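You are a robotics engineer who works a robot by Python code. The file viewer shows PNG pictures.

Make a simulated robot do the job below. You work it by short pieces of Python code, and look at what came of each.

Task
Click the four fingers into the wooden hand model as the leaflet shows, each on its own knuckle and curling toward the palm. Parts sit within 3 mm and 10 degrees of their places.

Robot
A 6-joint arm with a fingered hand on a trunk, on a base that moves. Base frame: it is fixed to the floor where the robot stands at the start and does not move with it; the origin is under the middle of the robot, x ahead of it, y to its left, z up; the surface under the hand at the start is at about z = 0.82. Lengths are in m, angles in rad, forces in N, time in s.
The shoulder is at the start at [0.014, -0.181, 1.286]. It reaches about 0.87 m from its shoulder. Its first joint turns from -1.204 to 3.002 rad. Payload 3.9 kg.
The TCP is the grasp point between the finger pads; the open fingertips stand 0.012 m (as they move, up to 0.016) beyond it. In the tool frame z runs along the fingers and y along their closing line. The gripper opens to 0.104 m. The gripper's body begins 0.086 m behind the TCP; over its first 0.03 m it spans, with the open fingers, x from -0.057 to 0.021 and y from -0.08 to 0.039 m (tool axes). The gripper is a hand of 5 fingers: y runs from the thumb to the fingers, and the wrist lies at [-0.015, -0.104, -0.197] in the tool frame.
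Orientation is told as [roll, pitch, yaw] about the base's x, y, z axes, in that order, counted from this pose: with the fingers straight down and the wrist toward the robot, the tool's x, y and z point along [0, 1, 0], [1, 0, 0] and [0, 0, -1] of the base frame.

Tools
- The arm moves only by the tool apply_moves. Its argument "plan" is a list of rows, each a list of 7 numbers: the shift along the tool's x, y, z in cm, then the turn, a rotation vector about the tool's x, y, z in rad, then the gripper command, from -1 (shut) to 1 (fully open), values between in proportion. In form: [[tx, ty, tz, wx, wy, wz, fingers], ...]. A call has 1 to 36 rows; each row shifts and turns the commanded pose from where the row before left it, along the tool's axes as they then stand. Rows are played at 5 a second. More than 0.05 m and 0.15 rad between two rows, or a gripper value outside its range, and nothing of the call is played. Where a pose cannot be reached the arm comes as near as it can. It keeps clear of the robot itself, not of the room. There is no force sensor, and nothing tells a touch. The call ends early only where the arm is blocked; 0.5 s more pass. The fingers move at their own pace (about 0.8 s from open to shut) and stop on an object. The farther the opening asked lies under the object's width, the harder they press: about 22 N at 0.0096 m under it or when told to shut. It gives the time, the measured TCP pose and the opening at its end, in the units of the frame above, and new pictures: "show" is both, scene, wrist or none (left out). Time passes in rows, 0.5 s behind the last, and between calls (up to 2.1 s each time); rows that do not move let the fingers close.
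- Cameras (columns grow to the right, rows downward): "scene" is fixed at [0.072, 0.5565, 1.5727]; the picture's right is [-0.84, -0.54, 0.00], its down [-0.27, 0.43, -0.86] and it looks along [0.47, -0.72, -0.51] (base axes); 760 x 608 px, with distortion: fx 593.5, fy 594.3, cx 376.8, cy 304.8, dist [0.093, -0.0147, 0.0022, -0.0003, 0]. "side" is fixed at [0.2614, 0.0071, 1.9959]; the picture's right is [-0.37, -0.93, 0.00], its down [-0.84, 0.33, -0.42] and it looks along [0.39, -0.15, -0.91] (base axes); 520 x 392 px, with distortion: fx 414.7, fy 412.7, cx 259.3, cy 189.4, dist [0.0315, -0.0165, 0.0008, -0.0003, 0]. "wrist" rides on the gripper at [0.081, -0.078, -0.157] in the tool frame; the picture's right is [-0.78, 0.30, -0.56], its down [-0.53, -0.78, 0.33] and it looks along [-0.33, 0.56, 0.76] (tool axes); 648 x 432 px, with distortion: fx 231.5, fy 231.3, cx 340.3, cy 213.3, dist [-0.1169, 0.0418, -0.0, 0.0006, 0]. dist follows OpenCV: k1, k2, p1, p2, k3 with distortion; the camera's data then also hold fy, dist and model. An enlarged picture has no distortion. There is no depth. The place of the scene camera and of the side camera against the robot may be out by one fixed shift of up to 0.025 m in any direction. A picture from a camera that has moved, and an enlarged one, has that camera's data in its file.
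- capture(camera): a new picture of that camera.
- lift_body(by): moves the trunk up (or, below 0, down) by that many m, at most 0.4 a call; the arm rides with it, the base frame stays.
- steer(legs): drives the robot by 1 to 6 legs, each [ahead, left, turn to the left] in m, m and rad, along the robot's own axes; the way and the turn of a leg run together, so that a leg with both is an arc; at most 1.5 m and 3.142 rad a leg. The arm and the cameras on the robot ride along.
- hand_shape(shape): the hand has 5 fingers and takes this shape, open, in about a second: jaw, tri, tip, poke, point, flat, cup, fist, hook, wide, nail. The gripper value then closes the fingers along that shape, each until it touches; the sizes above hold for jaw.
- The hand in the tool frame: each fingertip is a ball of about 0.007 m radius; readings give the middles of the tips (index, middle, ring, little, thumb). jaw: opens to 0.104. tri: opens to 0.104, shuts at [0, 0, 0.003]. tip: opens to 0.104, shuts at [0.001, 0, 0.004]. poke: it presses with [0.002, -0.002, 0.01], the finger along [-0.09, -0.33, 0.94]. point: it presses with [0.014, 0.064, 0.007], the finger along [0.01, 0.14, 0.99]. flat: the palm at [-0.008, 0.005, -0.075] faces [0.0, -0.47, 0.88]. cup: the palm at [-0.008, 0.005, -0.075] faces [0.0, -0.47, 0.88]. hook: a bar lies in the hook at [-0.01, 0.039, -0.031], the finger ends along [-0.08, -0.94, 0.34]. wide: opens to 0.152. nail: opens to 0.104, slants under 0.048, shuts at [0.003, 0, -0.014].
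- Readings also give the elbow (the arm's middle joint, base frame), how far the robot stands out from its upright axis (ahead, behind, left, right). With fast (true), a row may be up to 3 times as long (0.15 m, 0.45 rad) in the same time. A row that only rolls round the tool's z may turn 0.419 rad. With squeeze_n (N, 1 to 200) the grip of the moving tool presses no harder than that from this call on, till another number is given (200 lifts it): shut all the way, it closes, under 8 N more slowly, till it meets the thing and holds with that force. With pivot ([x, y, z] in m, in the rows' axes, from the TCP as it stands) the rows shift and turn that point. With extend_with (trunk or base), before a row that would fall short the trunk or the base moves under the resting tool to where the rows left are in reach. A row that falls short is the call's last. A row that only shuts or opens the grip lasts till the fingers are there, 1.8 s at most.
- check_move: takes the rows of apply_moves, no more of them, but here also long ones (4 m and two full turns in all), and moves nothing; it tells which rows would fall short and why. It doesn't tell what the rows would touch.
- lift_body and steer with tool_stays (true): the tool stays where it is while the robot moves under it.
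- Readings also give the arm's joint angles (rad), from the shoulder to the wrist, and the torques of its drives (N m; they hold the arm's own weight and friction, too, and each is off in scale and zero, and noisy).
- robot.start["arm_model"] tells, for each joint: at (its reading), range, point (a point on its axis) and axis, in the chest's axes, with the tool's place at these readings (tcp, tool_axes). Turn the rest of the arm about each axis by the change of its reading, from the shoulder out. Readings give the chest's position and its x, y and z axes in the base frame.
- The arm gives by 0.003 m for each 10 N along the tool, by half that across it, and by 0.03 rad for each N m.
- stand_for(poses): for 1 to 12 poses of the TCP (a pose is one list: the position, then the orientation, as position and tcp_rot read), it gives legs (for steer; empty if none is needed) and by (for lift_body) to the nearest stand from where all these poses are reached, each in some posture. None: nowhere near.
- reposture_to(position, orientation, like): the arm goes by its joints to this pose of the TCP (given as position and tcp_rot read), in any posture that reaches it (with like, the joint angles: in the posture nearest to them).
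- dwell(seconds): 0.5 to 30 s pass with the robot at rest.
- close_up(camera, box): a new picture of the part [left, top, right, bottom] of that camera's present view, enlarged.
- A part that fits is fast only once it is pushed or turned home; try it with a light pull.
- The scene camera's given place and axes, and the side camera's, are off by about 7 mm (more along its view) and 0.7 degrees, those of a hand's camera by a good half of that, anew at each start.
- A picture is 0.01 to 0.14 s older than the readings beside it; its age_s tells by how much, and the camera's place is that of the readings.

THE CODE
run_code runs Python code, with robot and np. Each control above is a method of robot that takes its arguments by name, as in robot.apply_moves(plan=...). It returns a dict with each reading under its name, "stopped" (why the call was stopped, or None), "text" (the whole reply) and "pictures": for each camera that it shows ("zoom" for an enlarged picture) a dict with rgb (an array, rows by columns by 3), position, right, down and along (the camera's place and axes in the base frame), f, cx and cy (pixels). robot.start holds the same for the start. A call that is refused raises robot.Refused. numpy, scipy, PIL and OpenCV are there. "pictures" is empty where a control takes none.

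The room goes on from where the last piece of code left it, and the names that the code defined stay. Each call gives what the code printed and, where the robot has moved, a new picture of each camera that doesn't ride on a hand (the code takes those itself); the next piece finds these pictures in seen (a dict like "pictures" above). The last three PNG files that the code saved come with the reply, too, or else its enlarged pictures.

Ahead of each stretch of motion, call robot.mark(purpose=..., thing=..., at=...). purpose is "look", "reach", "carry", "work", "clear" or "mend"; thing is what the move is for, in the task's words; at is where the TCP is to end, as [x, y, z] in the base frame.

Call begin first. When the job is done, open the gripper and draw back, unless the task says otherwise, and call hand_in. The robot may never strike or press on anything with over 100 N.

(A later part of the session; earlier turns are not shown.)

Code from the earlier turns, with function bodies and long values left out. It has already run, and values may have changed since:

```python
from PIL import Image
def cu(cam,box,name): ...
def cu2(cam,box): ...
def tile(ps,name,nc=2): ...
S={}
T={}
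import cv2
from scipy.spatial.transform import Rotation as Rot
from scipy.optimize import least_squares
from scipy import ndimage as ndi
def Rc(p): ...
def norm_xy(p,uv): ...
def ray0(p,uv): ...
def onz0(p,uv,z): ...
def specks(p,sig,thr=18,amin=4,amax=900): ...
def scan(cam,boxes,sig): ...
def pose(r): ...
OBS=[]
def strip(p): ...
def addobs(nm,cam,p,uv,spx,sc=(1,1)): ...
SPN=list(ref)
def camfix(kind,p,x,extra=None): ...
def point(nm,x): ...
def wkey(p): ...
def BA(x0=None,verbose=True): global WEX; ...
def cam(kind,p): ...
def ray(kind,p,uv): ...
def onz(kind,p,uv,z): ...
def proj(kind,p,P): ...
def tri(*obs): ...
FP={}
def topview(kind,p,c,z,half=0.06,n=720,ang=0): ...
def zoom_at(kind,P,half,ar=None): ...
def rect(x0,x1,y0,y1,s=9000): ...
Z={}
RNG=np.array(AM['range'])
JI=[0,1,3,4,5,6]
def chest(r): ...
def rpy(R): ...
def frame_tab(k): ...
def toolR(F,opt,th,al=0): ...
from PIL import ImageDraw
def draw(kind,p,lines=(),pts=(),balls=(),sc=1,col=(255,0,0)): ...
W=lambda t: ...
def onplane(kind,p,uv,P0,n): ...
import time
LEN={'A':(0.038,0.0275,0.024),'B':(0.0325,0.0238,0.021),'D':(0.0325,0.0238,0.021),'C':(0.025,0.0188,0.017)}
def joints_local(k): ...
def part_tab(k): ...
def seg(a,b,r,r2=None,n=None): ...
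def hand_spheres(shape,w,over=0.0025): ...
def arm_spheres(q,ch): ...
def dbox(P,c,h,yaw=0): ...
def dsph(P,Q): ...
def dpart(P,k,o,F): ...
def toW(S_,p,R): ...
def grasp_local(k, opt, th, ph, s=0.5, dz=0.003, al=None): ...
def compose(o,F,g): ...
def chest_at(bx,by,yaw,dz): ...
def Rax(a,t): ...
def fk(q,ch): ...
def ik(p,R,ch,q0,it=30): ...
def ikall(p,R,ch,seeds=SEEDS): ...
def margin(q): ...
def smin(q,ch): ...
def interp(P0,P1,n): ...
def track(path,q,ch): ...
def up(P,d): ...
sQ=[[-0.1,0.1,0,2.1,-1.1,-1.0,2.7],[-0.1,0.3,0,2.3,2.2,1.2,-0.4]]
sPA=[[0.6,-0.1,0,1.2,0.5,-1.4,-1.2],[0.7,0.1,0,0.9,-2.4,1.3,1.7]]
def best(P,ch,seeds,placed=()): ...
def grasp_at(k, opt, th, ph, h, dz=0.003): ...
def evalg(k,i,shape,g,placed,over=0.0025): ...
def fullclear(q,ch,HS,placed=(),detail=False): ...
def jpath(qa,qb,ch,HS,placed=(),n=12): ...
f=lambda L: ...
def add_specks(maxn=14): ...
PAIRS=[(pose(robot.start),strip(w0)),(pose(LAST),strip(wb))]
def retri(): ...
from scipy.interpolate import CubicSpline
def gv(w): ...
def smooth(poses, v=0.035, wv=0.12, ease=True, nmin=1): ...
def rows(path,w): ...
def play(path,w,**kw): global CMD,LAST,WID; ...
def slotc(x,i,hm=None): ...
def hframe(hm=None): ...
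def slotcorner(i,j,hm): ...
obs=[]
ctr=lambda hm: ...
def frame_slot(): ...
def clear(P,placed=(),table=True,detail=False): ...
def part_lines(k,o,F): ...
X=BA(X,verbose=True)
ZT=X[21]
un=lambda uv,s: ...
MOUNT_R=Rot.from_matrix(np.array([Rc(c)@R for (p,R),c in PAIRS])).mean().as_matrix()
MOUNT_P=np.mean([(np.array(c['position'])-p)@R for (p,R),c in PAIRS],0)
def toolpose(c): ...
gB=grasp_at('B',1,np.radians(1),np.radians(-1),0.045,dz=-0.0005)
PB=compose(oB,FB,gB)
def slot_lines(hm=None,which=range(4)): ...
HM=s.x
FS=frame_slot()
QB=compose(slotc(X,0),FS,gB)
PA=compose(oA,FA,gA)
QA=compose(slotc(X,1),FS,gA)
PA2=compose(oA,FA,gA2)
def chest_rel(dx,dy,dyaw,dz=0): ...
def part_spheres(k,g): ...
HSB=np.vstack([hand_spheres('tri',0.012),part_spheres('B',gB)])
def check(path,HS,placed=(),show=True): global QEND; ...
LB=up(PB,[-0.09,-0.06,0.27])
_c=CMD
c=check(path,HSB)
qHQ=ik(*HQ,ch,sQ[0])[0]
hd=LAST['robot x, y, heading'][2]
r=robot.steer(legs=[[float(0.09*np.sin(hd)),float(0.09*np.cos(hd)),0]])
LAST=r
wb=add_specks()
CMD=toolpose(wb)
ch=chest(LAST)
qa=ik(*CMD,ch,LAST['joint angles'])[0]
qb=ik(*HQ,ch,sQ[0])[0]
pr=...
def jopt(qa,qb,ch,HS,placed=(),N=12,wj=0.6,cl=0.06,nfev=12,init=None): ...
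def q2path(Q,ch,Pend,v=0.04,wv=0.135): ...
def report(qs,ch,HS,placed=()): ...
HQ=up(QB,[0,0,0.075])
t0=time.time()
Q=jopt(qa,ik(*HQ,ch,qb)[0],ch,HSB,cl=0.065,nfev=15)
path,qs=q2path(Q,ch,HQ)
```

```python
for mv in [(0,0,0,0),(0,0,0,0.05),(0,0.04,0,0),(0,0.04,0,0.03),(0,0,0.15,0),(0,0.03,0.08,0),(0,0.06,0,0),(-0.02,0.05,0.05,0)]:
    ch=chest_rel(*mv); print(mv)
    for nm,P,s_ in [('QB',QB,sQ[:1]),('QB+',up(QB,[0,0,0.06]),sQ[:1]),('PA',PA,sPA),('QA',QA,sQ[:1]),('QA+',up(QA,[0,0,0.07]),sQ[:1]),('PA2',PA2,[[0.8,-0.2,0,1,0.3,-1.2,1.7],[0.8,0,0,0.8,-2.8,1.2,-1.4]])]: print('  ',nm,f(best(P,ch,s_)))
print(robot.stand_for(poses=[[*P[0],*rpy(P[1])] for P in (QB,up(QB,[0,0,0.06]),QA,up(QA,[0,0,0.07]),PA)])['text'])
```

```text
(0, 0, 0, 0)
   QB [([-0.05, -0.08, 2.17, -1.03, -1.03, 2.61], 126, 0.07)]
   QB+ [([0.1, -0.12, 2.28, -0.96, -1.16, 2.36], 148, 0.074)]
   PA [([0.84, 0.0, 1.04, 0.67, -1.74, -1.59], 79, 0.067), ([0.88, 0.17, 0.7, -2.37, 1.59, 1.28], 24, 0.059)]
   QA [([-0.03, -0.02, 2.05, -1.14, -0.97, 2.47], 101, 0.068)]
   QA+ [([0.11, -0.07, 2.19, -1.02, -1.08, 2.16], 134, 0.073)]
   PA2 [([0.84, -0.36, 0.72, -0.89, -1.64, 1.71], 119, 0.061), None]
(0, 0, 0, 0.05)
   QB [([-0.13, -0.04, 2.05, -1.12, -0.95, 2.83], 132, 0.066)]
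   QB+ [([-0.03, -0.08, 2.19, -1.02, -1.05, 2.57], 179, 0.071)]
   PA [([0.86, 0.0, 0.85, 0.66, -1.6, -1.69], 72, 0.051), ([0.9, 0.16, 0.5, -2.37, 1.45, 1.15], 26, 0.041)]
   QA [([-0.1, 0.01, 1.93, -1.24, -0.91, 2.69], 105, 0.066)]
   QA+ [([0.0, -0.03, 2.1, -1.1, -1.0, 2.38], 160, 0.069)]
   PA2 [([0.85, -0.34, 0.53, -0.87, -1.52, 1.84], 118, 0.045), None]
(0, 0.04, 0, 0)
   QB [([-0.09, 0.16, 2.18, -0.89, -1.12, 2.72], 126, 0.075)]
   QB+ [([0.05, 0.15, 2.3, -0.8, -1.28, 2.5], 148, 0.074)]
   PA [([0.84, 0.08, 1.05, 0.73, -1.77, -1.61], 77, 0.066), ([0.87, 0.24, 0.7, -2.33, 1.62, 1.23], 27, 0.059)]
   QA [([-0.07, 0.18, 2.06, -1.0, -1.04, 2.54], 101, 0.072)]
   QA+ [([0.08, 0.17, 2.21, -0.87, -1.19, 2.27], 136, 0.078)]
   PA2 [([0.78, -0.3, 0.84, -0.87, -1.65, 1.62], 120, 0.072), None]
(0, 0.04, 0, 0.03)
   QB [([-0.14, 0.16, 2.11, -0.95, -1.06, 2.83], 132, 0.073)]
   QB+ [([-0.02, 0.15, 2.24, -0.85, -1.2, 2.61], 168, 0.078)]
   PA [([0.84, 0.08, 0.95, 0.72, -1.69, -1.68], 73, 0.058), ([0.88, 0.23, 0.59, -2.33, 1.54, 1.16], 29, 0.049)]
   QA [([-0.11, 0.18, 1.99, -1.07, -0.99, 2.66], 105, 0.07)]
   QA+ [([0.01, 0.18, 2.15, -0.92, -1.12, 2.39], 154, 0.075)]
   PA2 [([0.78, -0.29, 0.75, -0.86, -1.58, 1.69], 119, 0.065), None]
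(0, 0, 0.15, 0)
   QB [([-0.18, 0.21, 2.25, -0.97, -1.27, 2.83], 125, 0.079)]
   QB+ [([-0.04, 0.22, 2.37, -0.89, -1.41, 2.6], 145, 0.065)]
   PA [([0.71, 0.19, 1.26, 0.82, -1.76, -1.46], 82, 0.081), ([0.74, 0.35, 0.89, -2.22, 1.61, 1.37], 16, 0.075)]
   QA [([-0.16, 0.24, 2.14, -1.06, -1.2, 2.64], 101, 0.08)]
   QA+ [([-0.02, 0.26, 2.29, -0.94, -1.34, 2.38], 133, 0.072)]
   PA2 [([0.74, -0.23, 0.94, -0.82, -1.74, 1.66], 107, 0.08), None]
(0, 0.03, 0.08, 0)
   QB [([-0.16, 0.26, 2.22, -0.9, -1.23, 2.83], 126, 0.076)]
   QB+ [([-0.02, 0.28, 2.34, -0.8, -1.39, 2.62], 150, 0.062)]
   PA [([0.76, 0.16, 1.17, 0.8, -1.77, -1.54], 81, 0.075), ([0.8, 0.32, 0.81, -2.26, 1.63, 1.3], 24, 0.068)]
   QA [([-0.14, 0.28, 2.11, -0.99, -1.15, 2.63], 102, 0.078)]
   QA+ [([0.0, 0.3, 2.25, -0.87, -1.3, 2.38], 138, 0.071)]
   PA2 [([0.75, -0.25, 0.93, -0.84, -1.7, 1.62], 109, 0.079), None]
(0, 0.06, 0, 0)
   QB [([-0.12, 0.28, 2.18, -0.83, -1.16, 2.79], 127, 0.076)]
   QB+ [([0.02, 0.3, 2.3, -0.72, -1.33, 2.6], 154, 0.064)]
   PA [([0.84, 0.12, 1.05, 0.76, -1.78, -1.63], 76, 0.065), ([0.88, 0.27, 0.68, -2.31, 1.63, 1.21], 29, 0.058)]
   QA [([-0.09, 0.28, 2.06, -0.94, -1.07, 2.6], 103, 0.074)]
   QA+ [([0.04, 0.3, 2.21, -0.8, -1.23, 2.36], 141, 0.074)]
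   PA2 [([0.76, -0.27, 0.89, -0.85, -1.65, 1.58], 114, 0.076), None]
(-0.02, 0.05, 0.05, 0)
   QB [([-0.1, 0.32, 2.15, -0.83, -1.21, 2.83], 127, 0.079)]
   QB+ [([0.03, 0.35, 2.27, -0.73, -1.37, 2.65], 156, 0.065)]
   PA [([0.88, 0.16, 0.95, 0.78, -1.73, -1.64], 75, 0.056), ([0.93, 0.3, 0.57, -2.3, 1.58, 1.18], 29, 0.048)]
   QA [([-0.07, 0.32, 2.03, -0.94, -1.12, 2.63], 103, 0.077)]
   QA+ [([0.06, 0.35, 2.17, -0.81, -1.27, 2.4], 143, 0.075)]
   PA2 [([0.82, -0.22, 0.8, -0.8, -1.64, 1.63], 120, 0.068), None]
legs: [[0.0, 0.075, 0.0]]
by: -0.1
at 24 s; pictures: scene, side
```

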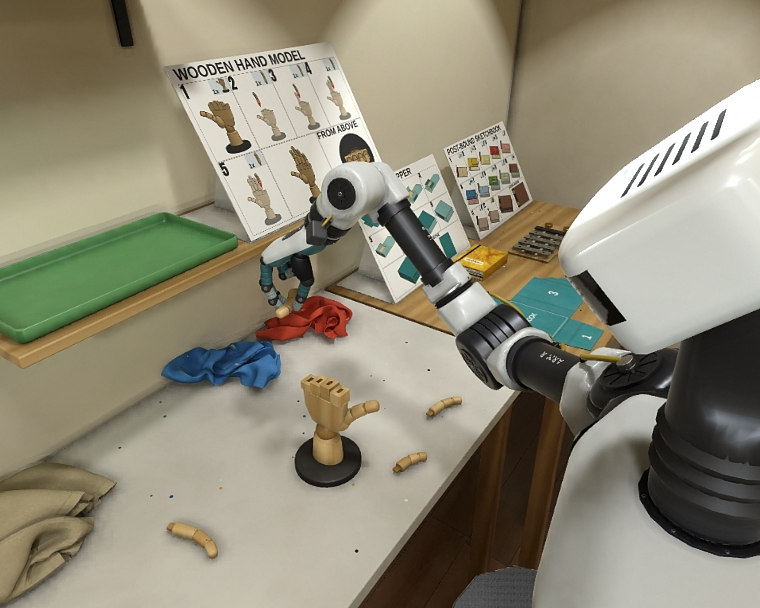

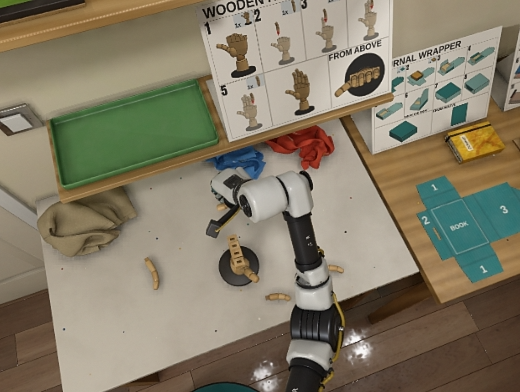

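```python
robot.mark(purpose='carry',thing='index finger',at=QB[0].round(4).tolist())
hd=LAST['robot x, y, heading'][2]
r=robot.steer(legs=[[float(0.045*np.sin(hd)),float(0.045*np.cos(hd)),0]]); LAST=r; print(r['position'],r['robot x, y, heading'])
wb=robot.capture(camera='wrist')['pictures']['wrist']; PAIRS.append((pose(LAST),strip(wb)))
tp=toolpose(wb); CMD=((tp[0]+pose(r)[0])/2,tp[1])
ch=chest(LAST); qa=ik(*CMD,ch,LAST['joint angles'])[0]
HQ=up(QB,[0,0,0.065])
Q=jopt(qa,ik(*HQ,ch,sQ[0])[0],ch,HSB,cl=0.06,nfev=15)
path,qs=q2path(Q,ch,HQ); _c=CMD; CMD=HQ; tail=smooth([up(QB,[0,0,0.028])],v=0.02); CMD=_c
m=report(qs,ch,HSB)
cm=robot.check_move(plan=rows(path+tail+[QB],0.007))['text']; print(cm)
if m>0.04 and cm.startswith('every row'):
    r=play(path+tail,0.007); print(r['text'])
```

```text
[0.6515, -0.0242, 1.1032] [0.0482, 0.284, 0.122]
[ 0.87  0.82  1.41 -2.18  1.59  2.89] [ 0.653 -0.026  1.099] shelf 59 2.43
[ 0.76  0.9   1.43 -2.02  1.4   2.9 ] [ 0.655 -0.027  1.096] shelf 61 2.13
[ 0.66  0.97  1.45 -1.86  1.22  2.92] [ 0.655 -0.026  1.098] shelf 64 1.78
[ 0.55  1.03  1.47 -1.7   1.03  2.92] [ 0.654 -0.024  1.102] shelf 68 1.42
[ 0.44  1.08  1.5  -1.56  0.84  2.92] [ 0.654 -0.021  1.108] shelf 72 1.08
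[ 0.33  1.13  1.54 -1.42  0.66  2.92] [ 0.654 -0.018  1.116] shelf 75 0.77
[ 0.23  1.16  1.58 -1.29  0.48  2.91] [ 0.653 -0.015  1.123] shelf 74 0.52
[ 0.15  1.17  1.63 -1.17  0.3   2.9 ] [ 0.653 -0.013  1.131] shelf 75 0.33
[ 0.07  1.18  1.69 -1.07  0.13  2.88] [ 0.651 -0.01   1.138] shelf 76 0.18
[ 0.01  1.17  1.76 -0.98 -0.03  2.86] [ 0.647 -0.009  1.145] shelf 80 0.07
[-0.03  1.14  1.83 -0.9  -0.19  2.83] [ 0.642 -0.008  1.151] thumb 69 -0.02
[-0.07  1.1   1.9  -0.84 -0.33  2.81] [ 0.635 -0.009  1.155] thumb 58 -0.09
[-0.09  1.03  1.97 -0.79 -0.46  2.78] [ 0.627 -0.012  1.155] thumb 55 -0.16
[-0.1   0.96  2.03 -0.75 -0.57  2.75] [ 0.618 -0.018  1.152] thumb 60 -0.24
[-0.1   0.87  2.08 -0.73 -0.68  2.72] [ 0.608 -0.026  1.147] thumb 70 -0.32
[-0.1   0.78  2.12 -0.72 -0.78  2.69] [ 0.598 -0.034  1.141] thumb 84 -0.4
[-0.08  0.68  2.16 -0.71 -0.88  2.66] [ 0.588 -0.041  1.135] knuck 89 -0.49
[-0.06  0.58  2.2  -0.72 -0.98  2.63] [ 0.577 -0.048  1.128] knuck 79 -0.57
[-0.04  0.47  2.23 -0.73 -1.07  2.59] [ 0.566 -0.052  1.122] knuck 69 -0.64
[-0.    0.37  2.26 -0.74 -1.16  2.56] [ 0.555 -0.055  1.114] knuck 61 -0.7
[ 0.03  0.26  2.29 -0.76 -1.26  2.53] [ 0.543 -0.054  1.106] knuck 53 -0.75
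[ 0.06  0.2   2.3  -0.77 -1.31  2.52] [ 0.536 -0.053  1.101] knuck 49 -0.77
every row is in reach
fingertips at the last pose, as now bent (base frame): [[0.539, -0.068, 1.042], [0.539, -0.063, 1.024], [0.471, -0.036, 1.015], [0.467, -0.031, 1.004], [0.539, -0.041, 1.04]]
t 31.0 stopped None pos [ 0.5351 -0.054   1.0642] err mm [-1.2 -1.2 -0.1] rot err deg [-0.25  0.02 -0.16] width 0.0132 q [-0.04  0.19  0.    2.24 -0.84 -1.2   2.64] chest [0.0332, 0.2769, 1.2284]
time: 31.0
position: [0.5351, -0.054, 1.0642]
tcp_rot: [1.548, 0.292, -1.667]
width: 0.0132
shape: tri
fingertips: [[0.0078, 0.0125, 0.0038], [-0.0096, 0.0126, 0.0025], [-0.0244, -0.0051, -0.0654], [-0.0373, -0.0052, -0.0703], [-0.0002, -0.0133, 0.0023]]
joint angles: [-0.038, 0.187, 0.0, 2.236, -0.84, -1.201, 2.637]
joint torques: [6.17, 2.57, -0.61, 7.39, -0.71, 0.9, -0.01]
elbow: [0.1042, 0.044, 0.9007]
joints allow a turn about the tool's z of: [0.524, -2.269]
trunk travel left (down, up): [-0.331, 0.126]
robot x, y, heading: [0.0482, 0.2838, 0.122]
stands out: [0.456, 0.319, 0.284, 0.436]
chest position: [0.0332, 0.2769, 1.2284]
chest axes: [[0.9916, 0.1221, -0.0426], [-0.1221, 0.9925, 0.0025], [0.0425, 0.0028, 0.9991]]
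at 31 s; pictures: scene, side
```

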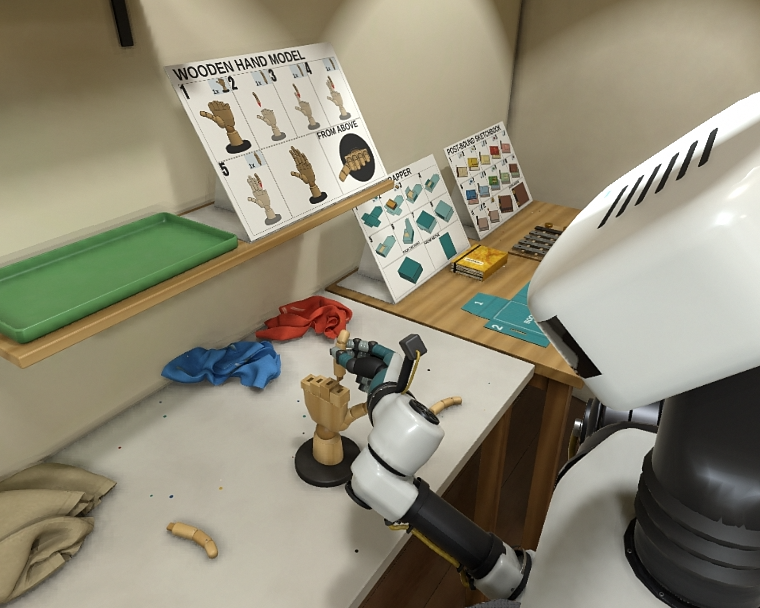

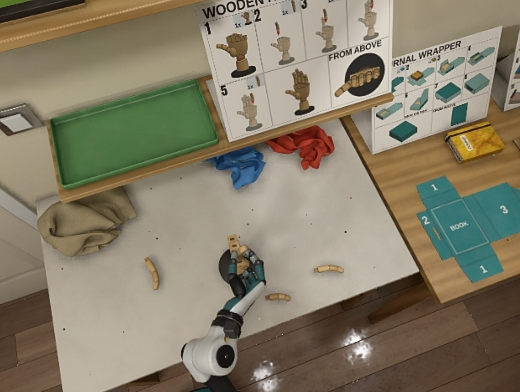

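```python
def held(g,P=None):
    P=CMD if P is None else P
    F=P[1]@g[1].T; return P[0]-F@g[0],F
wb=add_specks(); PAIRS.append((pose(LAST),strip(wb)))
oh,Fh=held(gB)
V={'scene':zoom_at('scene',oh+[0,0,0.022],0.055),'wrist':zoom_at('wrist',oh+[0,0,0.03],0.05),'side':zoom_at('side',oh+[0,0,0.03],0.04)}
Vt=zoom_at('scene',oh+[0,0,-0.012],0.026)
tile([draw('scene',V['scene'],part_lines('B',oh,Fh)+slot_lines()),draw('scene',Vt,slot_lines())],'a.png')
Image.fromarray(draw('wrist',V['wrist'],part_lines('B',oh,Fh)+slot_lines(),sc=1.8)).save('b.png')
Image.fromarray(draw('side',V['side'],part_lines('B',oh,Fh)+slot_lines(),sc=2)).save('c.png')
```

```text
7 [('k1', [4.1, 4.3]), ('w1', [4.3, 4.3]), ('y0', [3.7, 3.9]), ('g1', [4.0, 3.4]), ('w3', [4.4, 4.6]), ('y3', [4.5, 4.7]), ('r3', [3.8, 5.7])]
at 31 s; pictures: a.png, b.png, c.png
```

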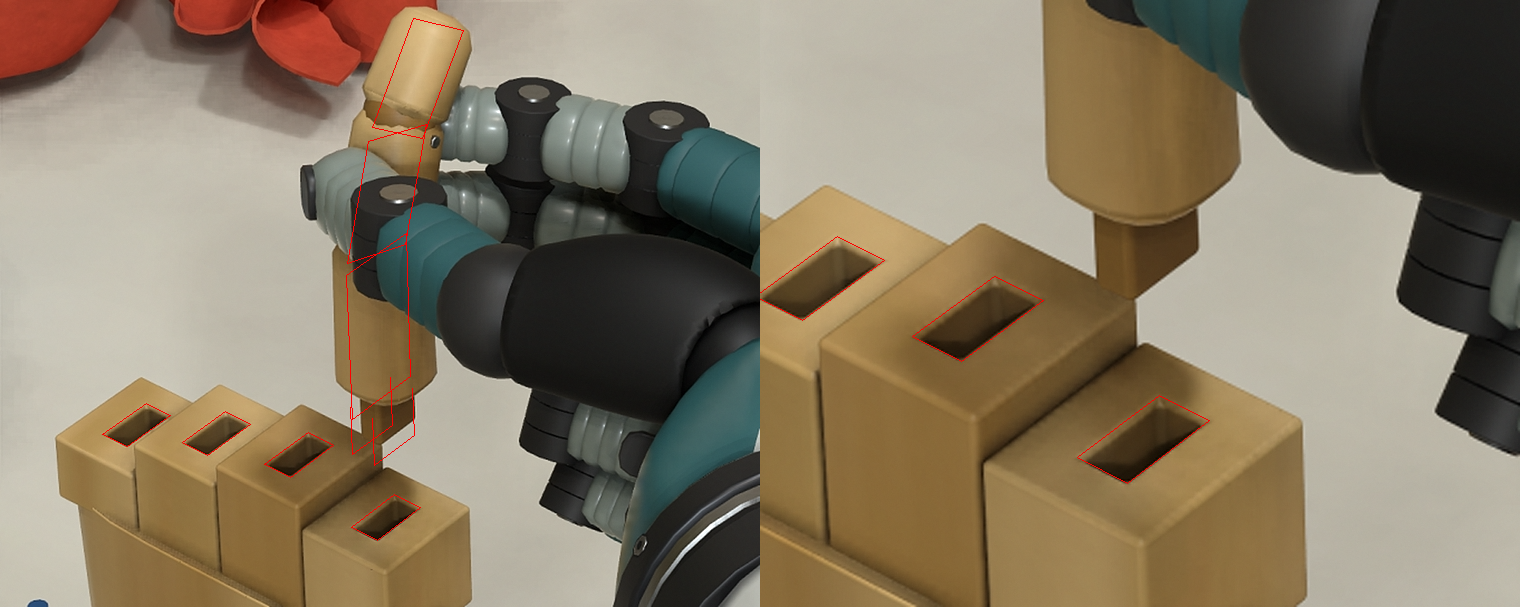

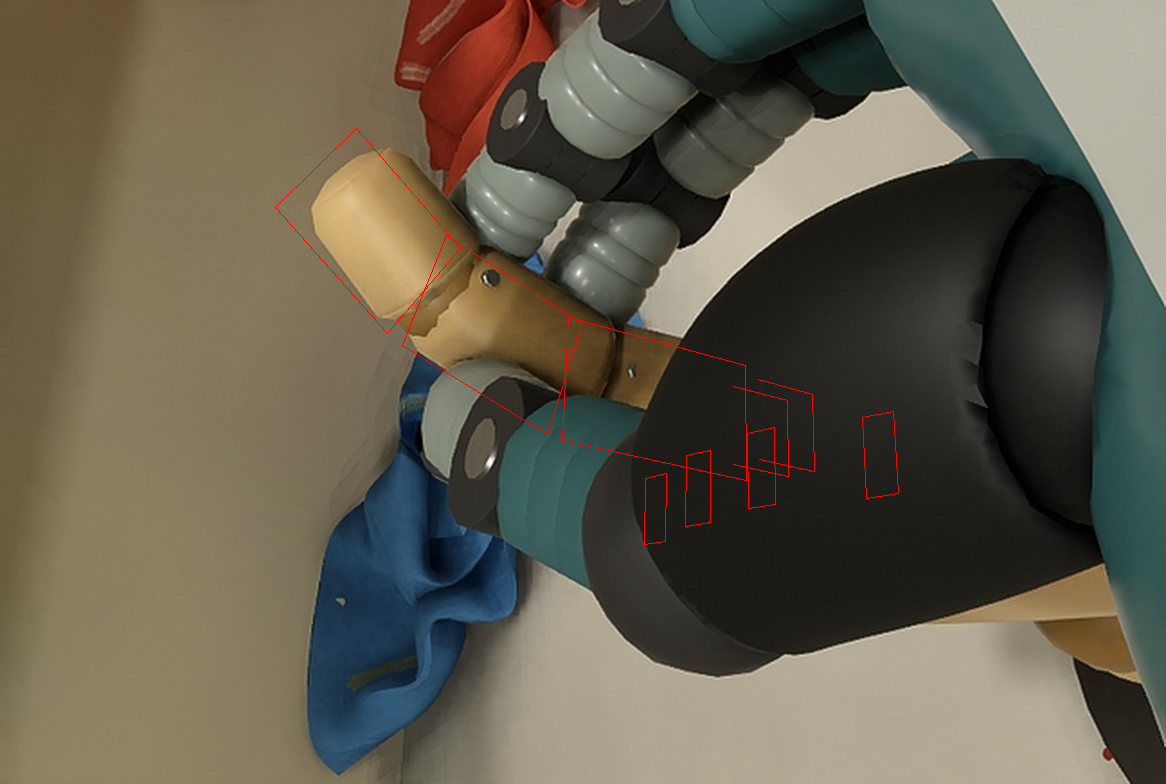

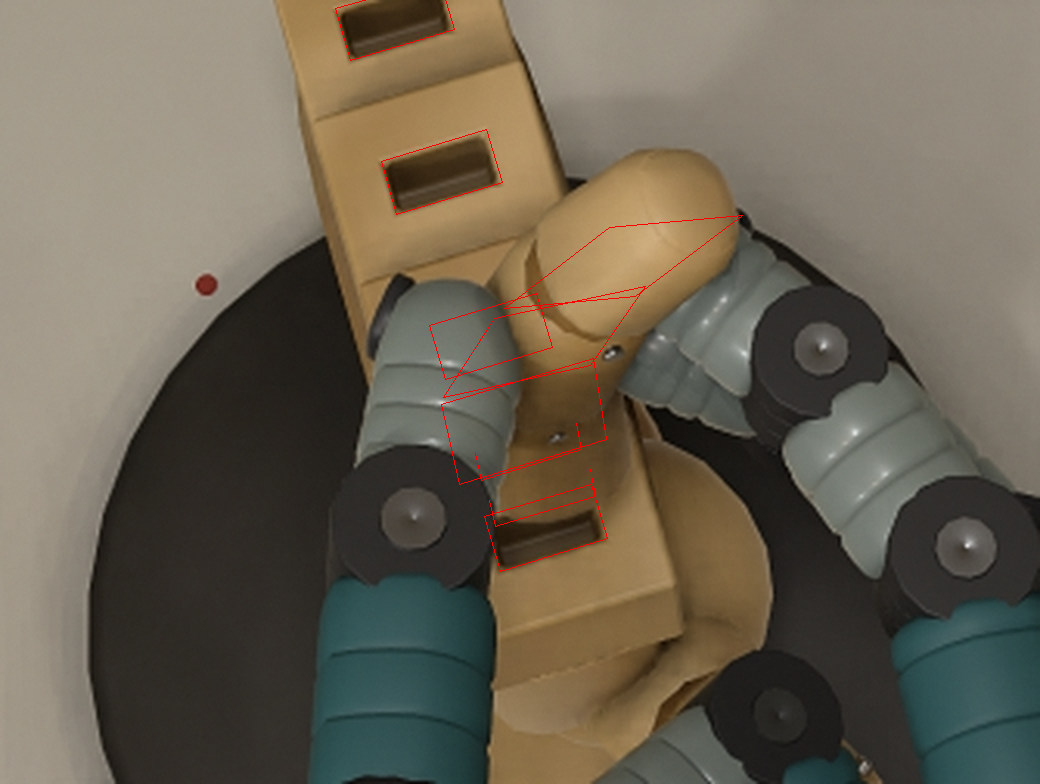

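```python
def BA(x0=None,verbose=True):
    keys=[]
    for o in OBS:
        if o[1]=='wrist' and wkey(o[2]) not in keys: keys.append(wkey(o[2]))
    n0=32+2*len(SPN)
    x=np.zeros(n0+6*len(keys)); x[:n0]=x0[:n0]
    grp={}
    for o in OBS: grp.setdefault((o[1],wkey(o[2])),[]).append(o)
    def res(x):
        r=[]; PTS={}
        for (kind,key),os in grp.items():
            ex=x[n0+6*keys.index(key):][:6] if kind=='wrist' else None
            c,R=camfix(kind,os[0][2],x,ex)
            for o in os:
                if o[0] not in PTS: PTS[o[0]]=point(o[0],x)
            q=(np.array([PTS[o[0]] for o in os])-c)@R.T
            r.append(((q[:,:2]/q[:,2:]-np.array([o[3] for o in os]))/np.array([o[4] for o in os])[:,None]).ravel())
        pr=np.r_[x[0:3]/[.004,.004,.007],x[3:6]/.008,x[6:9]/[.004,.004,.007],x[9:12]/.008,x[12:15]/[.0025,.0025,.004],x[15:18]/.005,x[18:21]/.013,(x[21]-0.82)/0.005]
        ex=(x[n0:].reshape(-1,6)/[.0008,.0008,.0008,.0016,.0016,.0016]).ravel()
        return np.concatenate(r+[pr,ex])
    s=least_squares(res,x,x_scale=0.001,loss='soft_l1',f_scale=2,max_nfev=15)
    x=s.x; sd=np.sqrt(np.diag(np.linalg.inv(s.jac.T@s.jac)))
    if verbose:
        print('rms',np.sqrt(np.mean(s.fun**2)),'max',np.abs(s.fun).max())
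        print('wrist',x[12:18],sd[12:18],'\nzt',x[21],sd[21],'hand',x[22:32])
        print('extra',x[n0:].reshape(-1,6)[-4:])
    global WEX
    WEX={k:x[n0+6*i:n0+6*i+6] for i,k in enumerate(keys)}
    return x
def refit():
    global X,ZT,HM,FS,MOUNT_R,MOUNT_P
    X=BA(X.copy()); ZT=X[21]; retri()
    HM=least_squares(lambda h:np.concatenate([(proj(k,p,slotcorner(i,j,h))[0]-uv)/p['f']*1000 for k,p,i,j,uv in obs]),HM).x; FS=frame_slot(); print('HM',HM)
    MOUNT_R=Rot.from_matrix(np.array([Rc(c)@R for (p,R),c in PAIRS])).mean().as_matrix()
    MOUNT_P=np.mean([(np.array(c['position'])-p)@R for (p,R),c in PAIRS],0)
refit()
try:
    from skimage import measure; HAVE=True
except Exception as e: HAVE=False
def woodedges(p,seed_uv=None,thr=0.31,step=5,bgonly=True):
    im=cv2.GaussianBlur(p['rgb'].astype(np.float32),(0,0),1.2)
    sat=(im[...,0]-im[...,2])/(im[...,0]+8)
    wood=(sat>thr)&(im[...,0]>60)&(im[...,1]>0.6*im[...,0])
    m=cv2.morphologyEx(wood.astype(np.uint8),cv2.MORPH_OPEN,np.ones((3,3)))
    cs,_=cv2.findContours(m,cv2.RETR_EXTERNAL,cv2.CHAIN_APPROX_NONE)
    pts=[]; ms=cv2.GaussianBlur(m.astype(np.float32),(0,0),2.5); gy,gx=np.gradient(ms); H,W=m.shape
    for c in cs:
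        if len(c)<60: continue
        for u,v in c[::step,0]:
            if u<10 or v<10 or u>W-11 or v>H-11: continue
            n=-np.array([gx[v,u],gy[v,u]]); n/=np.linalg.norm(n)+1e-9
            b=im[int(round(v+7*n[1])),int(round(u+7*n[0]))]
            if bgonly and (b.max()<75 or (b[1]>b[0] and b[2]<b[1]*1.15)): continue
            t=np.arange(-4,4.01,0.25); Bc=ndi.map_coordinates(im[...,2],[v+t*n[1],u+t*n[0]],order=1); Rr=ndi.map_coordinates(im[...,0],[v+t*n[1],u+t*n[0]],order=1)
            d=Rr-Bc; mid=(d[:4].mean()+d[-4:].mean())/2
            i=np.where((d[:-1]>=mid)&(d[1:]<mid))[0]
            if len(i)==0: continue
            i=i[0]; tt=t[i]+0.25*(d[i]-mid)/(d[i]-d[i+1]+1e-9)
            pts.append([u+tt*n[0],v+tt*n[1]])
    return np.array(pts)
# shape: common [a0,a1,a2 (half width along c), b0,b1,b2 (along n), expo, chamfer, chamfer scale, bend1,bend2, tenon len, tenon half c, tenon half n, tip len, tip scale, taper]
SH=np.array([.0087,.0084,.008,.008,.0077,.0073,2.8,.002,.8,.297,.61,.011,.0057,.0027,.004,.6,0.97])
LEN={k:np.array(v) for k,v in LEN.items()}
ANG=np.linspace(0,2*np.pi,24,endpoint=False)
def pieces(L,sh):
    e=sh[6]; cx=np.sign(np.cos(ANG))*np.abs(np.cos(ANG))**(2/e); cy=np.sign(np.sin(ANG))*np.abs(np.sin(ANG))**(2/e)
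    out=[]; o=np.zeros(3); bs=[0,sh[9],sh[10]]
    for i in range(3):
        d=np.array([np.cos(bs[i]),np.sin(bs[i]),0]); c=np.array([-d[1],d[0],0])
        rings=[(0,sh[8]),(sh[7],1),(L[i]-sh[7],sh[16]),(L[i],sh[8]*sh[16])] if i<2 else [(0,sh[8]),(sh[7],1),(L[i]-sh[14],sh[16]*0.97),(L[i]-sh[14]*0.25,sh[15]),(L[i],0.15)]
        out.append(np.vstack([o+d*t+s*(np.outer(cx*sh[i],c)+np.outer(cy*sh[3+i],[0,0,1])) for t,s in rings])); o=o+d*L[i]
    out.append(np.array([[x,y,z] for x in (0,-sh[11]) for y in (-sh[12],sh[12]) for z in (-sh[13],sh[13])]))
    return out
def hulls(kind,p,pcs,o,F):
    uv=proj(kind,p,np.vstack(pcs)@F.T+o); H=[]; i=0
    for q in pcs:
        a=uv[i:i+len(q)]; i+=len(q); H.append(a[cv2.convexHull(a.astype(np.float32),returnPoints=False).ravel()])
    return H
def sdist(H,E):
    D=[]
    for h in H:
        e=np.roll(h,-1,0)-h; n=np.c_[e[:,1],-e[:,0]]; n/=np.linalg.norm(n,axis=1)[:,None]+1e-12
        if ((h.mean(0)-h[0])@n[0])>0: n=-n
        D.append(((E[:,None]-h)*n).sum(2).max(1))
    return np.min(D,0)
def mmpp(kind,p,P):
    o,R=cam(kind,p); return ((P-o)@R.T)[2]/p['f']*1000
def pins(L,sh,pp):
    d1=np.array([np.cos(sh[9]),np.sin(sh[9]),0])
    return np.array([[L[0]-pp[0],0,-pp[2]],np.array([L[0],0,0])+d1*(L[1]-pp[1])+[0,0,-pp[3]]])
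views={'A':[('scene',S['A']),('side',T['A'])],'C':[('scene',S['C']),('side',T['C'])],'B':[('scene',Z['B'][0]),('side',Z['B'][1])],'D':[('scene',Z['D'][0]),('side',Z['D'][1]),('wrist',Z['D'][2])]}
ED={}; P0={k:part_tab(k) for k in 'ABCD'}
for k in views:
    ED[k]=[]
    for kind,p in views[k]:
        E=woodedges(p,step=6); s_=mmpp(kind,p,P0[k][0]); d=sdist(hulls(kind,p,pieces(LEN[k],SH),*P0[k]),E)*s_
        ED[k].append((kind,p,E[np.abs(d)<3],s_))
def unpack(x):
    sh=x[:17]; L={'A':x[17:20],'B':x[20:23],'C':x[23:26],'D':x[26:29]}; pp=x[29:33]
    P={k:(P0[k][0]+x[33+6*i:36+6*i],P0[k][1]@Rot.from_rotvec(x[36+6*i:39+6*i]).as_matrix()) for i,k in enumerate('ABCD')}
    return sh,L,pp,P
def res(x):
    sh,L,pp,P=unpack(x); r=[]
    for k in 'ABCD':
        pcs=pieces(L[k],sh)
        for kind,p,E,s_ in ED[k]: r.append(sdist(hulls(kind,p,pcs,*P[k]),E)*s_/0.2)
        pn=pins(L[k],sh,pp)@P[k][1].T+P[k][0]
        r.append(((pn-np.array([FP[k]['p1'],FP[k]['p2']]))/0.00015).ravel())
    return np.concatenate(r)
x0=np.r_[SH,LEN['A'],LEN['B'],LEN['C'],LEN['D'],.003,.003,.008,.0075,np.zeros(24)]
xs=np.r_[[1e-3]*6,0.5,1e-3,.1,.03,.03,[1e-3]*4,.1,.05,[1e-3]*16,([1e-3]*3+[.03]*3)*4]
s=least_squares(res,x0,x_scale=xs,loss='soft_l1',max_nfev=30,diff_step=None)
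SH,LEN,PP,PTAB=unpack(s.x); BEND=np.array([0,SH[9],SH[10]])
print('rms',np.sqrt(np.mean(s.fun**2))*0.2,'SH',SH*1000,'\n',{k:v*1000 for k,v in LEN.items()},PP*1000,np.degrees(BEND))
for k in 'ABCD': print(k,PTAB[k][0],'h',(PTAB[k][0][2]-ZT)*1000,np.degrees(s.x[36+6*'ABCD'.index(k):][:3]))
def drawfit(kind,p,k,o,F,E=None,sc=1,extra=()):
    im=Image.fromarray(draw(kind,p,extra,sc=sc)); d=ImageDraw.Draw(im)
    for h in hulls(kind,p,pieces(LEN[k],SH),o,F):
        h=(h+0.5)*sc-0.5; d.line([tuple(a) for a in np.r_[h,h[:1]]],fill=(0,0,255))
    for u,v in (proj(kind,p,pins(LEN[k],SH,PP)@F.T+o)+0.5)*sc-0.5: d.ellipse([u-3,v-3,u+3,v+3],outline=(255,0,255))
    if E is not None:
        for u,v in (E+0.5)*sc-0.5: d.ellipse([u-1,v-1,u+1,v+1],fill=(0,255,0))
    return np.array(im)
tile([drawfit(kind,p,k,*PTAB[k],E) for k,i in (('D',0),('A',0),('D',2),('C',1)) for kind,p,E,s_ in [ED[k][i]]],'a.png')
```

```text
rms 0.46335284650297676 max 2.73473501625388
wrist [ 0.0003  0.0034  0.006   0.0041  0.0008 -0.0068] [0.0007 0.0006 0.0016 0.0009 0.001  0.0013] 
zt 0.8200483046366078 0.001526710455922441 hand [ 0.5609 -0.1031 -0.0307  0.0214  0.9907  0.9955  0.9905  0.9826  0.0065  0.0124]
extra [[-0.0002 -0.0007 -0.001  -0.0004  0.0014 -0.001 ]
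 [ 0.0002 -0.0008  0.0009 -0.0006 -0.0007  0.0008]
 [-0.0002  0.0022  0.0017 -0.0002  0.0005  0.0008]
 [ 0.0007 -0.0009  0.0017 -0.0019 -0.0009 -0.0021]]
HM [ 0.5395 -0.0491 -0.0743]
code39:67: RuntimeWarning: divide by zero encountered in power
  e=sh[6]; cx=np.sign(np.cos(ANG))*np.abs(np.cos(ANG))**(2/e); cy=np.sign(np.sin(ANG))*np.abs(np.sin(ANG))**(2/e)
code39:67: RuntimeWarning: invalid value encountered in multiply
  e=sh[6]; cx=np.sign(np.cos(ANG))*np.abs(np.cos(ANG))**(2/e); cy=np.sign(np.sin(ANG))*np.abs(np.sin(ANG))**(2/e)
rms 0.13600194059433907 SH [   8.5845    8.0411    7.5824    8.6293    7.9707    7.5712 2683.2159    2.3467  820.7273  293.8741  660.1025   10.647     5.2101    2.0803    3.6504
  665.2826  937.7005] 
 {'A': array([37.2035, 28.4827, 23.1637]), 'B': array([31.595 , 24.6437, 19.7176]), 'C': array([24.8753, 19.5526, 15.5454]), 'D': array([31.5604, 24.5168, 19.7328])} [1.9073 2.7896 8.1606 7.6548] [ 0.     16.8377 37.8211]
A [0.6796 0.1876 0.8288] h 8.718271359150155 [ 0.4045 -0.8374 -0.3467]
B [ 0.7614 -0.139   0.8286] h 8.554052791095001 [ 1.0754 -0.9046  0.0881]
C [ 0.4565 -0.0987  0.8287] h 8.659428277895564 [ 2.5284 -0.9768  0.0496]
D [ 0.4778 -0.2556  0.8284] h 8.323454462657253 [ 1.897  -0.6601 -0.1728]
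at 31 s; pictures: a.png
```

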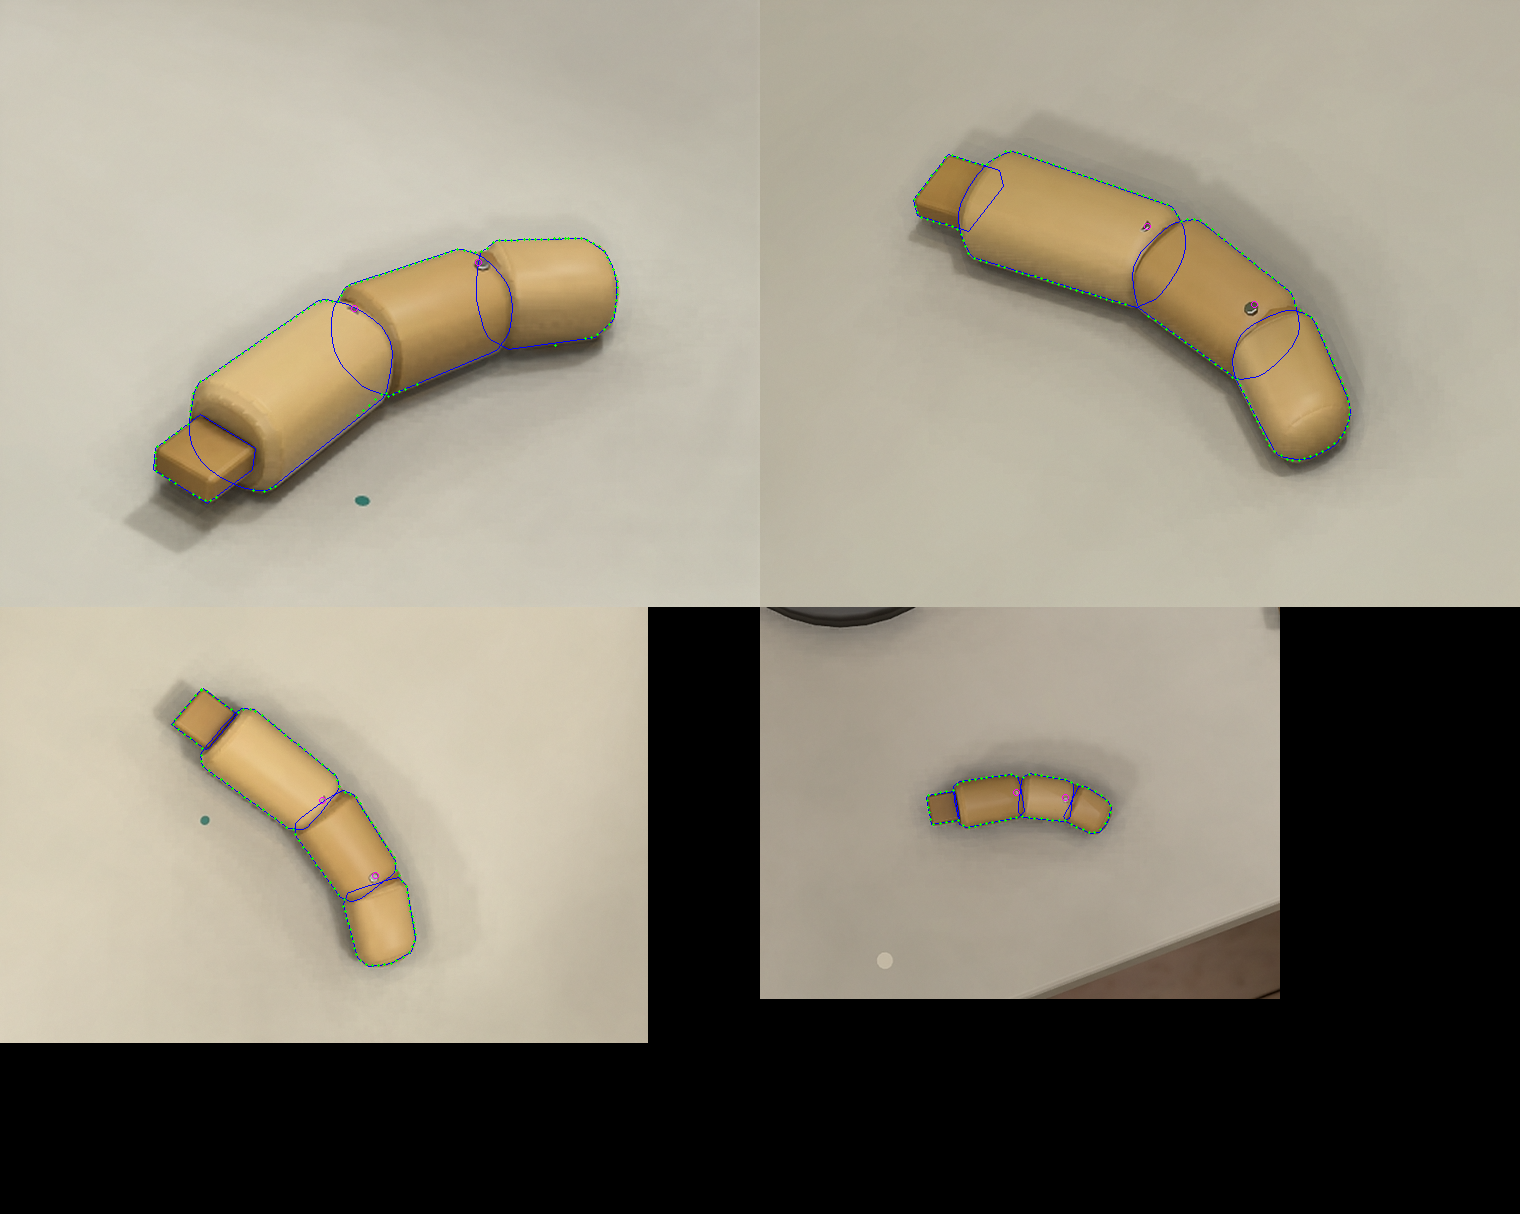

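```python
def part_tab(k): return PTAB[k]
def tcorner(c,n,u=-1): return np.array([u*SH[11],c*SH[12],n*SH[13]])   # c:+1 palm, n:+1 far
def fitheld(k,o0,F0,viewlist,ptsobs,gates=(2.0,1.0,0.5),name=None,sc=None):
    pcs=pieces(LEN[k],SH); pn=pins(LEN[k],SH,PP)
    feat=lambda nm: pn[0] if nm=='p1' else pn[1] if nm=='p2' else tcorner(*nm)
    Es=[(kind,p,woodedges(p,step=5) if E is None else E,mmpp(kind,p,o0)) for kind,p,E in viewlist]
    def P(x,kind): return o0+x[:3]+(x[6:9] if kind=='wrist' else 0),Rot.from_rotvec(x[3:6]).as_matrix()@F0
    def res(x,sel):
        r=[x[6:9]/0.0006,x[:3]/0.004,x[3:6]/0.12]
        for kind,p,nm,uv,sg in ptsobs:
            o,F=P(x,kind); r.append((proj(kind,p,o+F@feat(nm))[0]-uv)*mmpp(kind,p,o0)/sg)
        for (kind,p,E,s_),m in zip(Es,sel):
            if m is not None and m.any(): r.append(sdist(hulls(kind,p,pcs,*P(x,kind)),E[m])*s_/0.35)
        return np.concatenate(r)
    x=np.zeros(9); xs=[1e-3]*3+[.03]*3+[1e-3]*3
    if ptsobs: x=least_squares(res,x,args=([None]*len(Es),),x_scale=xs,loss='soft_l1').x
    for g in gates:
        sel=[np.abs(sdist(hulls(kind,p,pcs,*P(x,kind)),E)*s_)<g if len(E) else None for kind,p,E,s_ in Es]
        s=least_squares(res,x,args=(sel,),x_scale=xs,loss='cauchy'); x=s.x
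    sd=np.sqrt(np.diag(np.linalg.inv(s.jac.T@s.jac)))
    print('fit dx',(x[:3]*1000).round(2),'rot',np.degrees(x[3:6]).round(2),'wrist off',(x[6:]*1000).round(2),'sd',(sd[:3]*1000).round(2),np.degrees(sd[3:6]).round(2),'n',[0 if m is None else int(m.sum()) for m in sel])
    if name: tile([drawfit(kind,p,k,*P(x,kind),None if m is None else E[m],sc=760/p['rgb'].shape[1],extra=slot_lines() if kind!='wrist' else ()) for (kind,p,E,s_),m in zip(Es,sel)],name)
    return P(x,'scene')
def rel(i,o,F):
    Rh=hframe()[1]; te=(o+F@[-SH[11],0,0]-slotc(X,i))@Rh*1000; sh=(o-slotc(X,i))@Rh*1000
    print('tenon end (row,back,up) mm',te.round(2),'shoulder',sh.round(2),'rot deg (row,back,up)',np.degrees(Rot.from_matrix(F@FS.T).as_rotvec()@Rh).round(2))
po=[('scene',V['scene'],'p2',(435,141),.25),('wrist',V['wrist'],'p2',un((490,278),1.8),.2),('wrist',V['wrist'],'p1',un((632,372),1.8),.25),
    ('side',V['side'],'p2',un((612,352),2),.25),('side',V['side'],'p1',un((558,437),2),.25),
    ('scene',Vt,(-1,-1),(371,299),.15),('scene',Vt,(-1,1),(338,281),.15),('scene',Vt,(1,-1),(438,250),.15)]
oh,Fh=fitheld('B',*held(gB),[('scene',V['scene'],None),('scene',Vt,None),('wrist',V['wrist'],None),('side',V['side'],None)],po,name='a.png')
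rel(0,oh,Fh)
```

```text
fit dx [ 0.32 -1.73  1.27] rot [0.56 0.92 0.83] wrist off [-0.37  0.08  0.12] sd [0.15 0.2  0.19] [0.17 0.14 0.58] n [96, 102, 30, 26]
tenon end (row,back,up) mm [ 0.41 -1.95 19.68] shoulder [ 0.59 -2.04 30.32] rot deg (row,back,up) [0.49 0.96 0.78]
at 31 s; pictures: a.png
```

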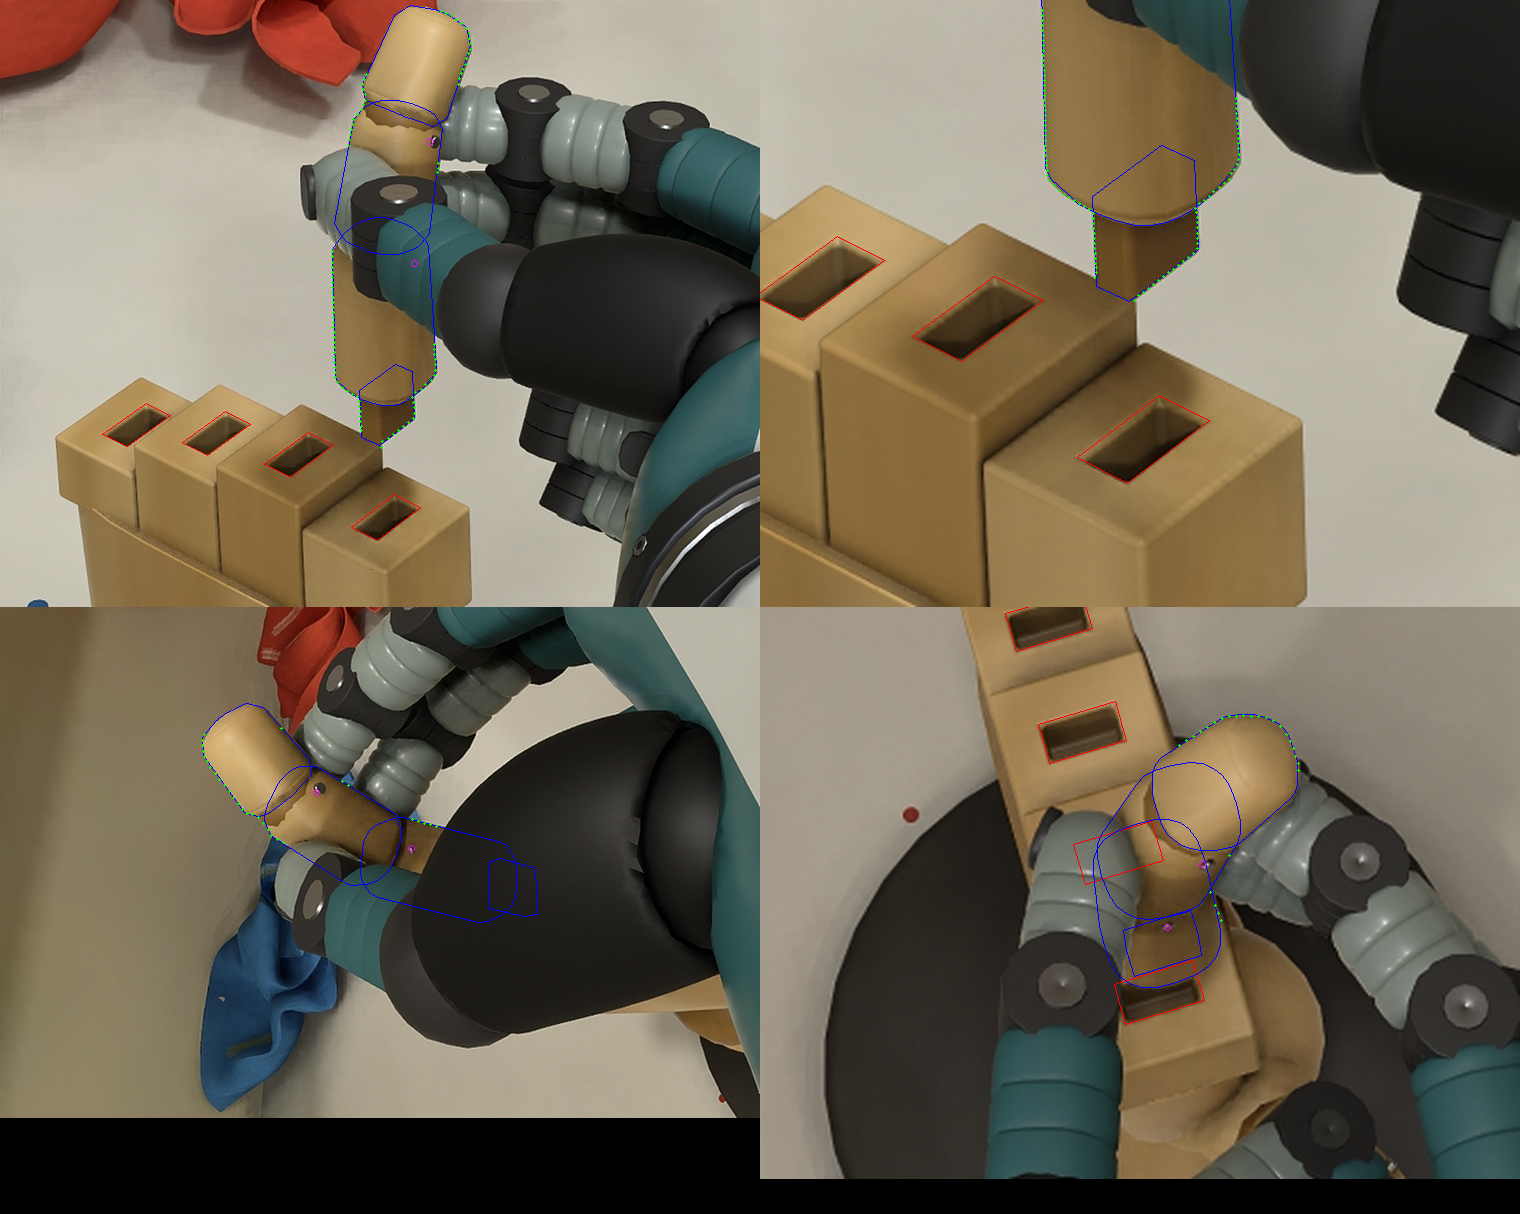

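```python
def setg(o,F): return (F.T@(CMD[0]-o),F.T@CMD[1])
gB=setg(oh,Fh)
def at_slot(i,g,depth,off=(0,0),rot=(0,0,0)):
    # tenon end 'depth' m below the knuckle top; off (row,back) m; rot about the tenon end (row,back,up) deg
    Rh=hframe()[1]; F=Rot.from_rotvec(Rh@np.radians(rot)).as_matrix()@FS
    te=slotc(X,i)+Rh@[off[0],off[1],-depth]
    return compose(te+F[:,0]*SH[11],F,g)
tg=at_slot(0,gB,-0.0015)
path=[at_slot(0,gB,-0.012),at_slot(0,gB,-0.005),tg]
c=check(path+[at_slot(0,gB,0.0107)],hand_spheres('tri',0.012))
if c>2:
    robot.mark(purpose='carry',thing='index finger',at=tg[0].round(4).tolist())
    r=play(path,0.007)
    oh,Fh=held(gB)
    V={'scene':zoom_at('scene',oh+[0,0,0.022],0.055),'side':zoom_at('side',oh+[0,0,0.03],0.04)}
    Vt=zoom_at('scene',oh+[0,0,-0.006],0.022)
    oh,Fh=fitheld('B',oh,Fh,[('scene',V['scene'],None),('scene',Vt,None),('side',V['side'],None)],[],name='a.png')
    rel(0,oh,Fh)
    Image.fromarray(Vt['rgb']).save('b.png')
```

```text
4 rows; clear [('thumb', 26.2), ('thumb', 19.8), ('thumb', 16.8), ('thumb', 7.0)] margin 0.22 smin 0.075 qend [-0.1   0.18  0.    2.15 -0.92 -1.11  2.78]
t 32.6 stopped None pos [ 0.5349 -0.0511  1.0466] err mm [-0.3 -0.8  0.5] rot err deg [-0.24  0.01  0.09] width 0.0132 q [-0.08  0.17  0.    2.19 -0.91 -1.13  2.72] chest [0.0331, 0.277, 1.2284]
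fit dx [-1.41  0.87  0.9 ] rot [-1.    0.07  0.26] wrist off [-0.  0. -0.] sd [0.25 0.33 0.34] [0.41 0.27 1.03] n [78, 49, 2]
tenon end (row,back,up) mm [-1.47  0.58  2.4 ] shoulder [-1.47  0.76 13.05] rot deg (row,back,up) [-1.   -0.01  0.26]
at 33 s; pictures: scene, side, a.png, b.png
```

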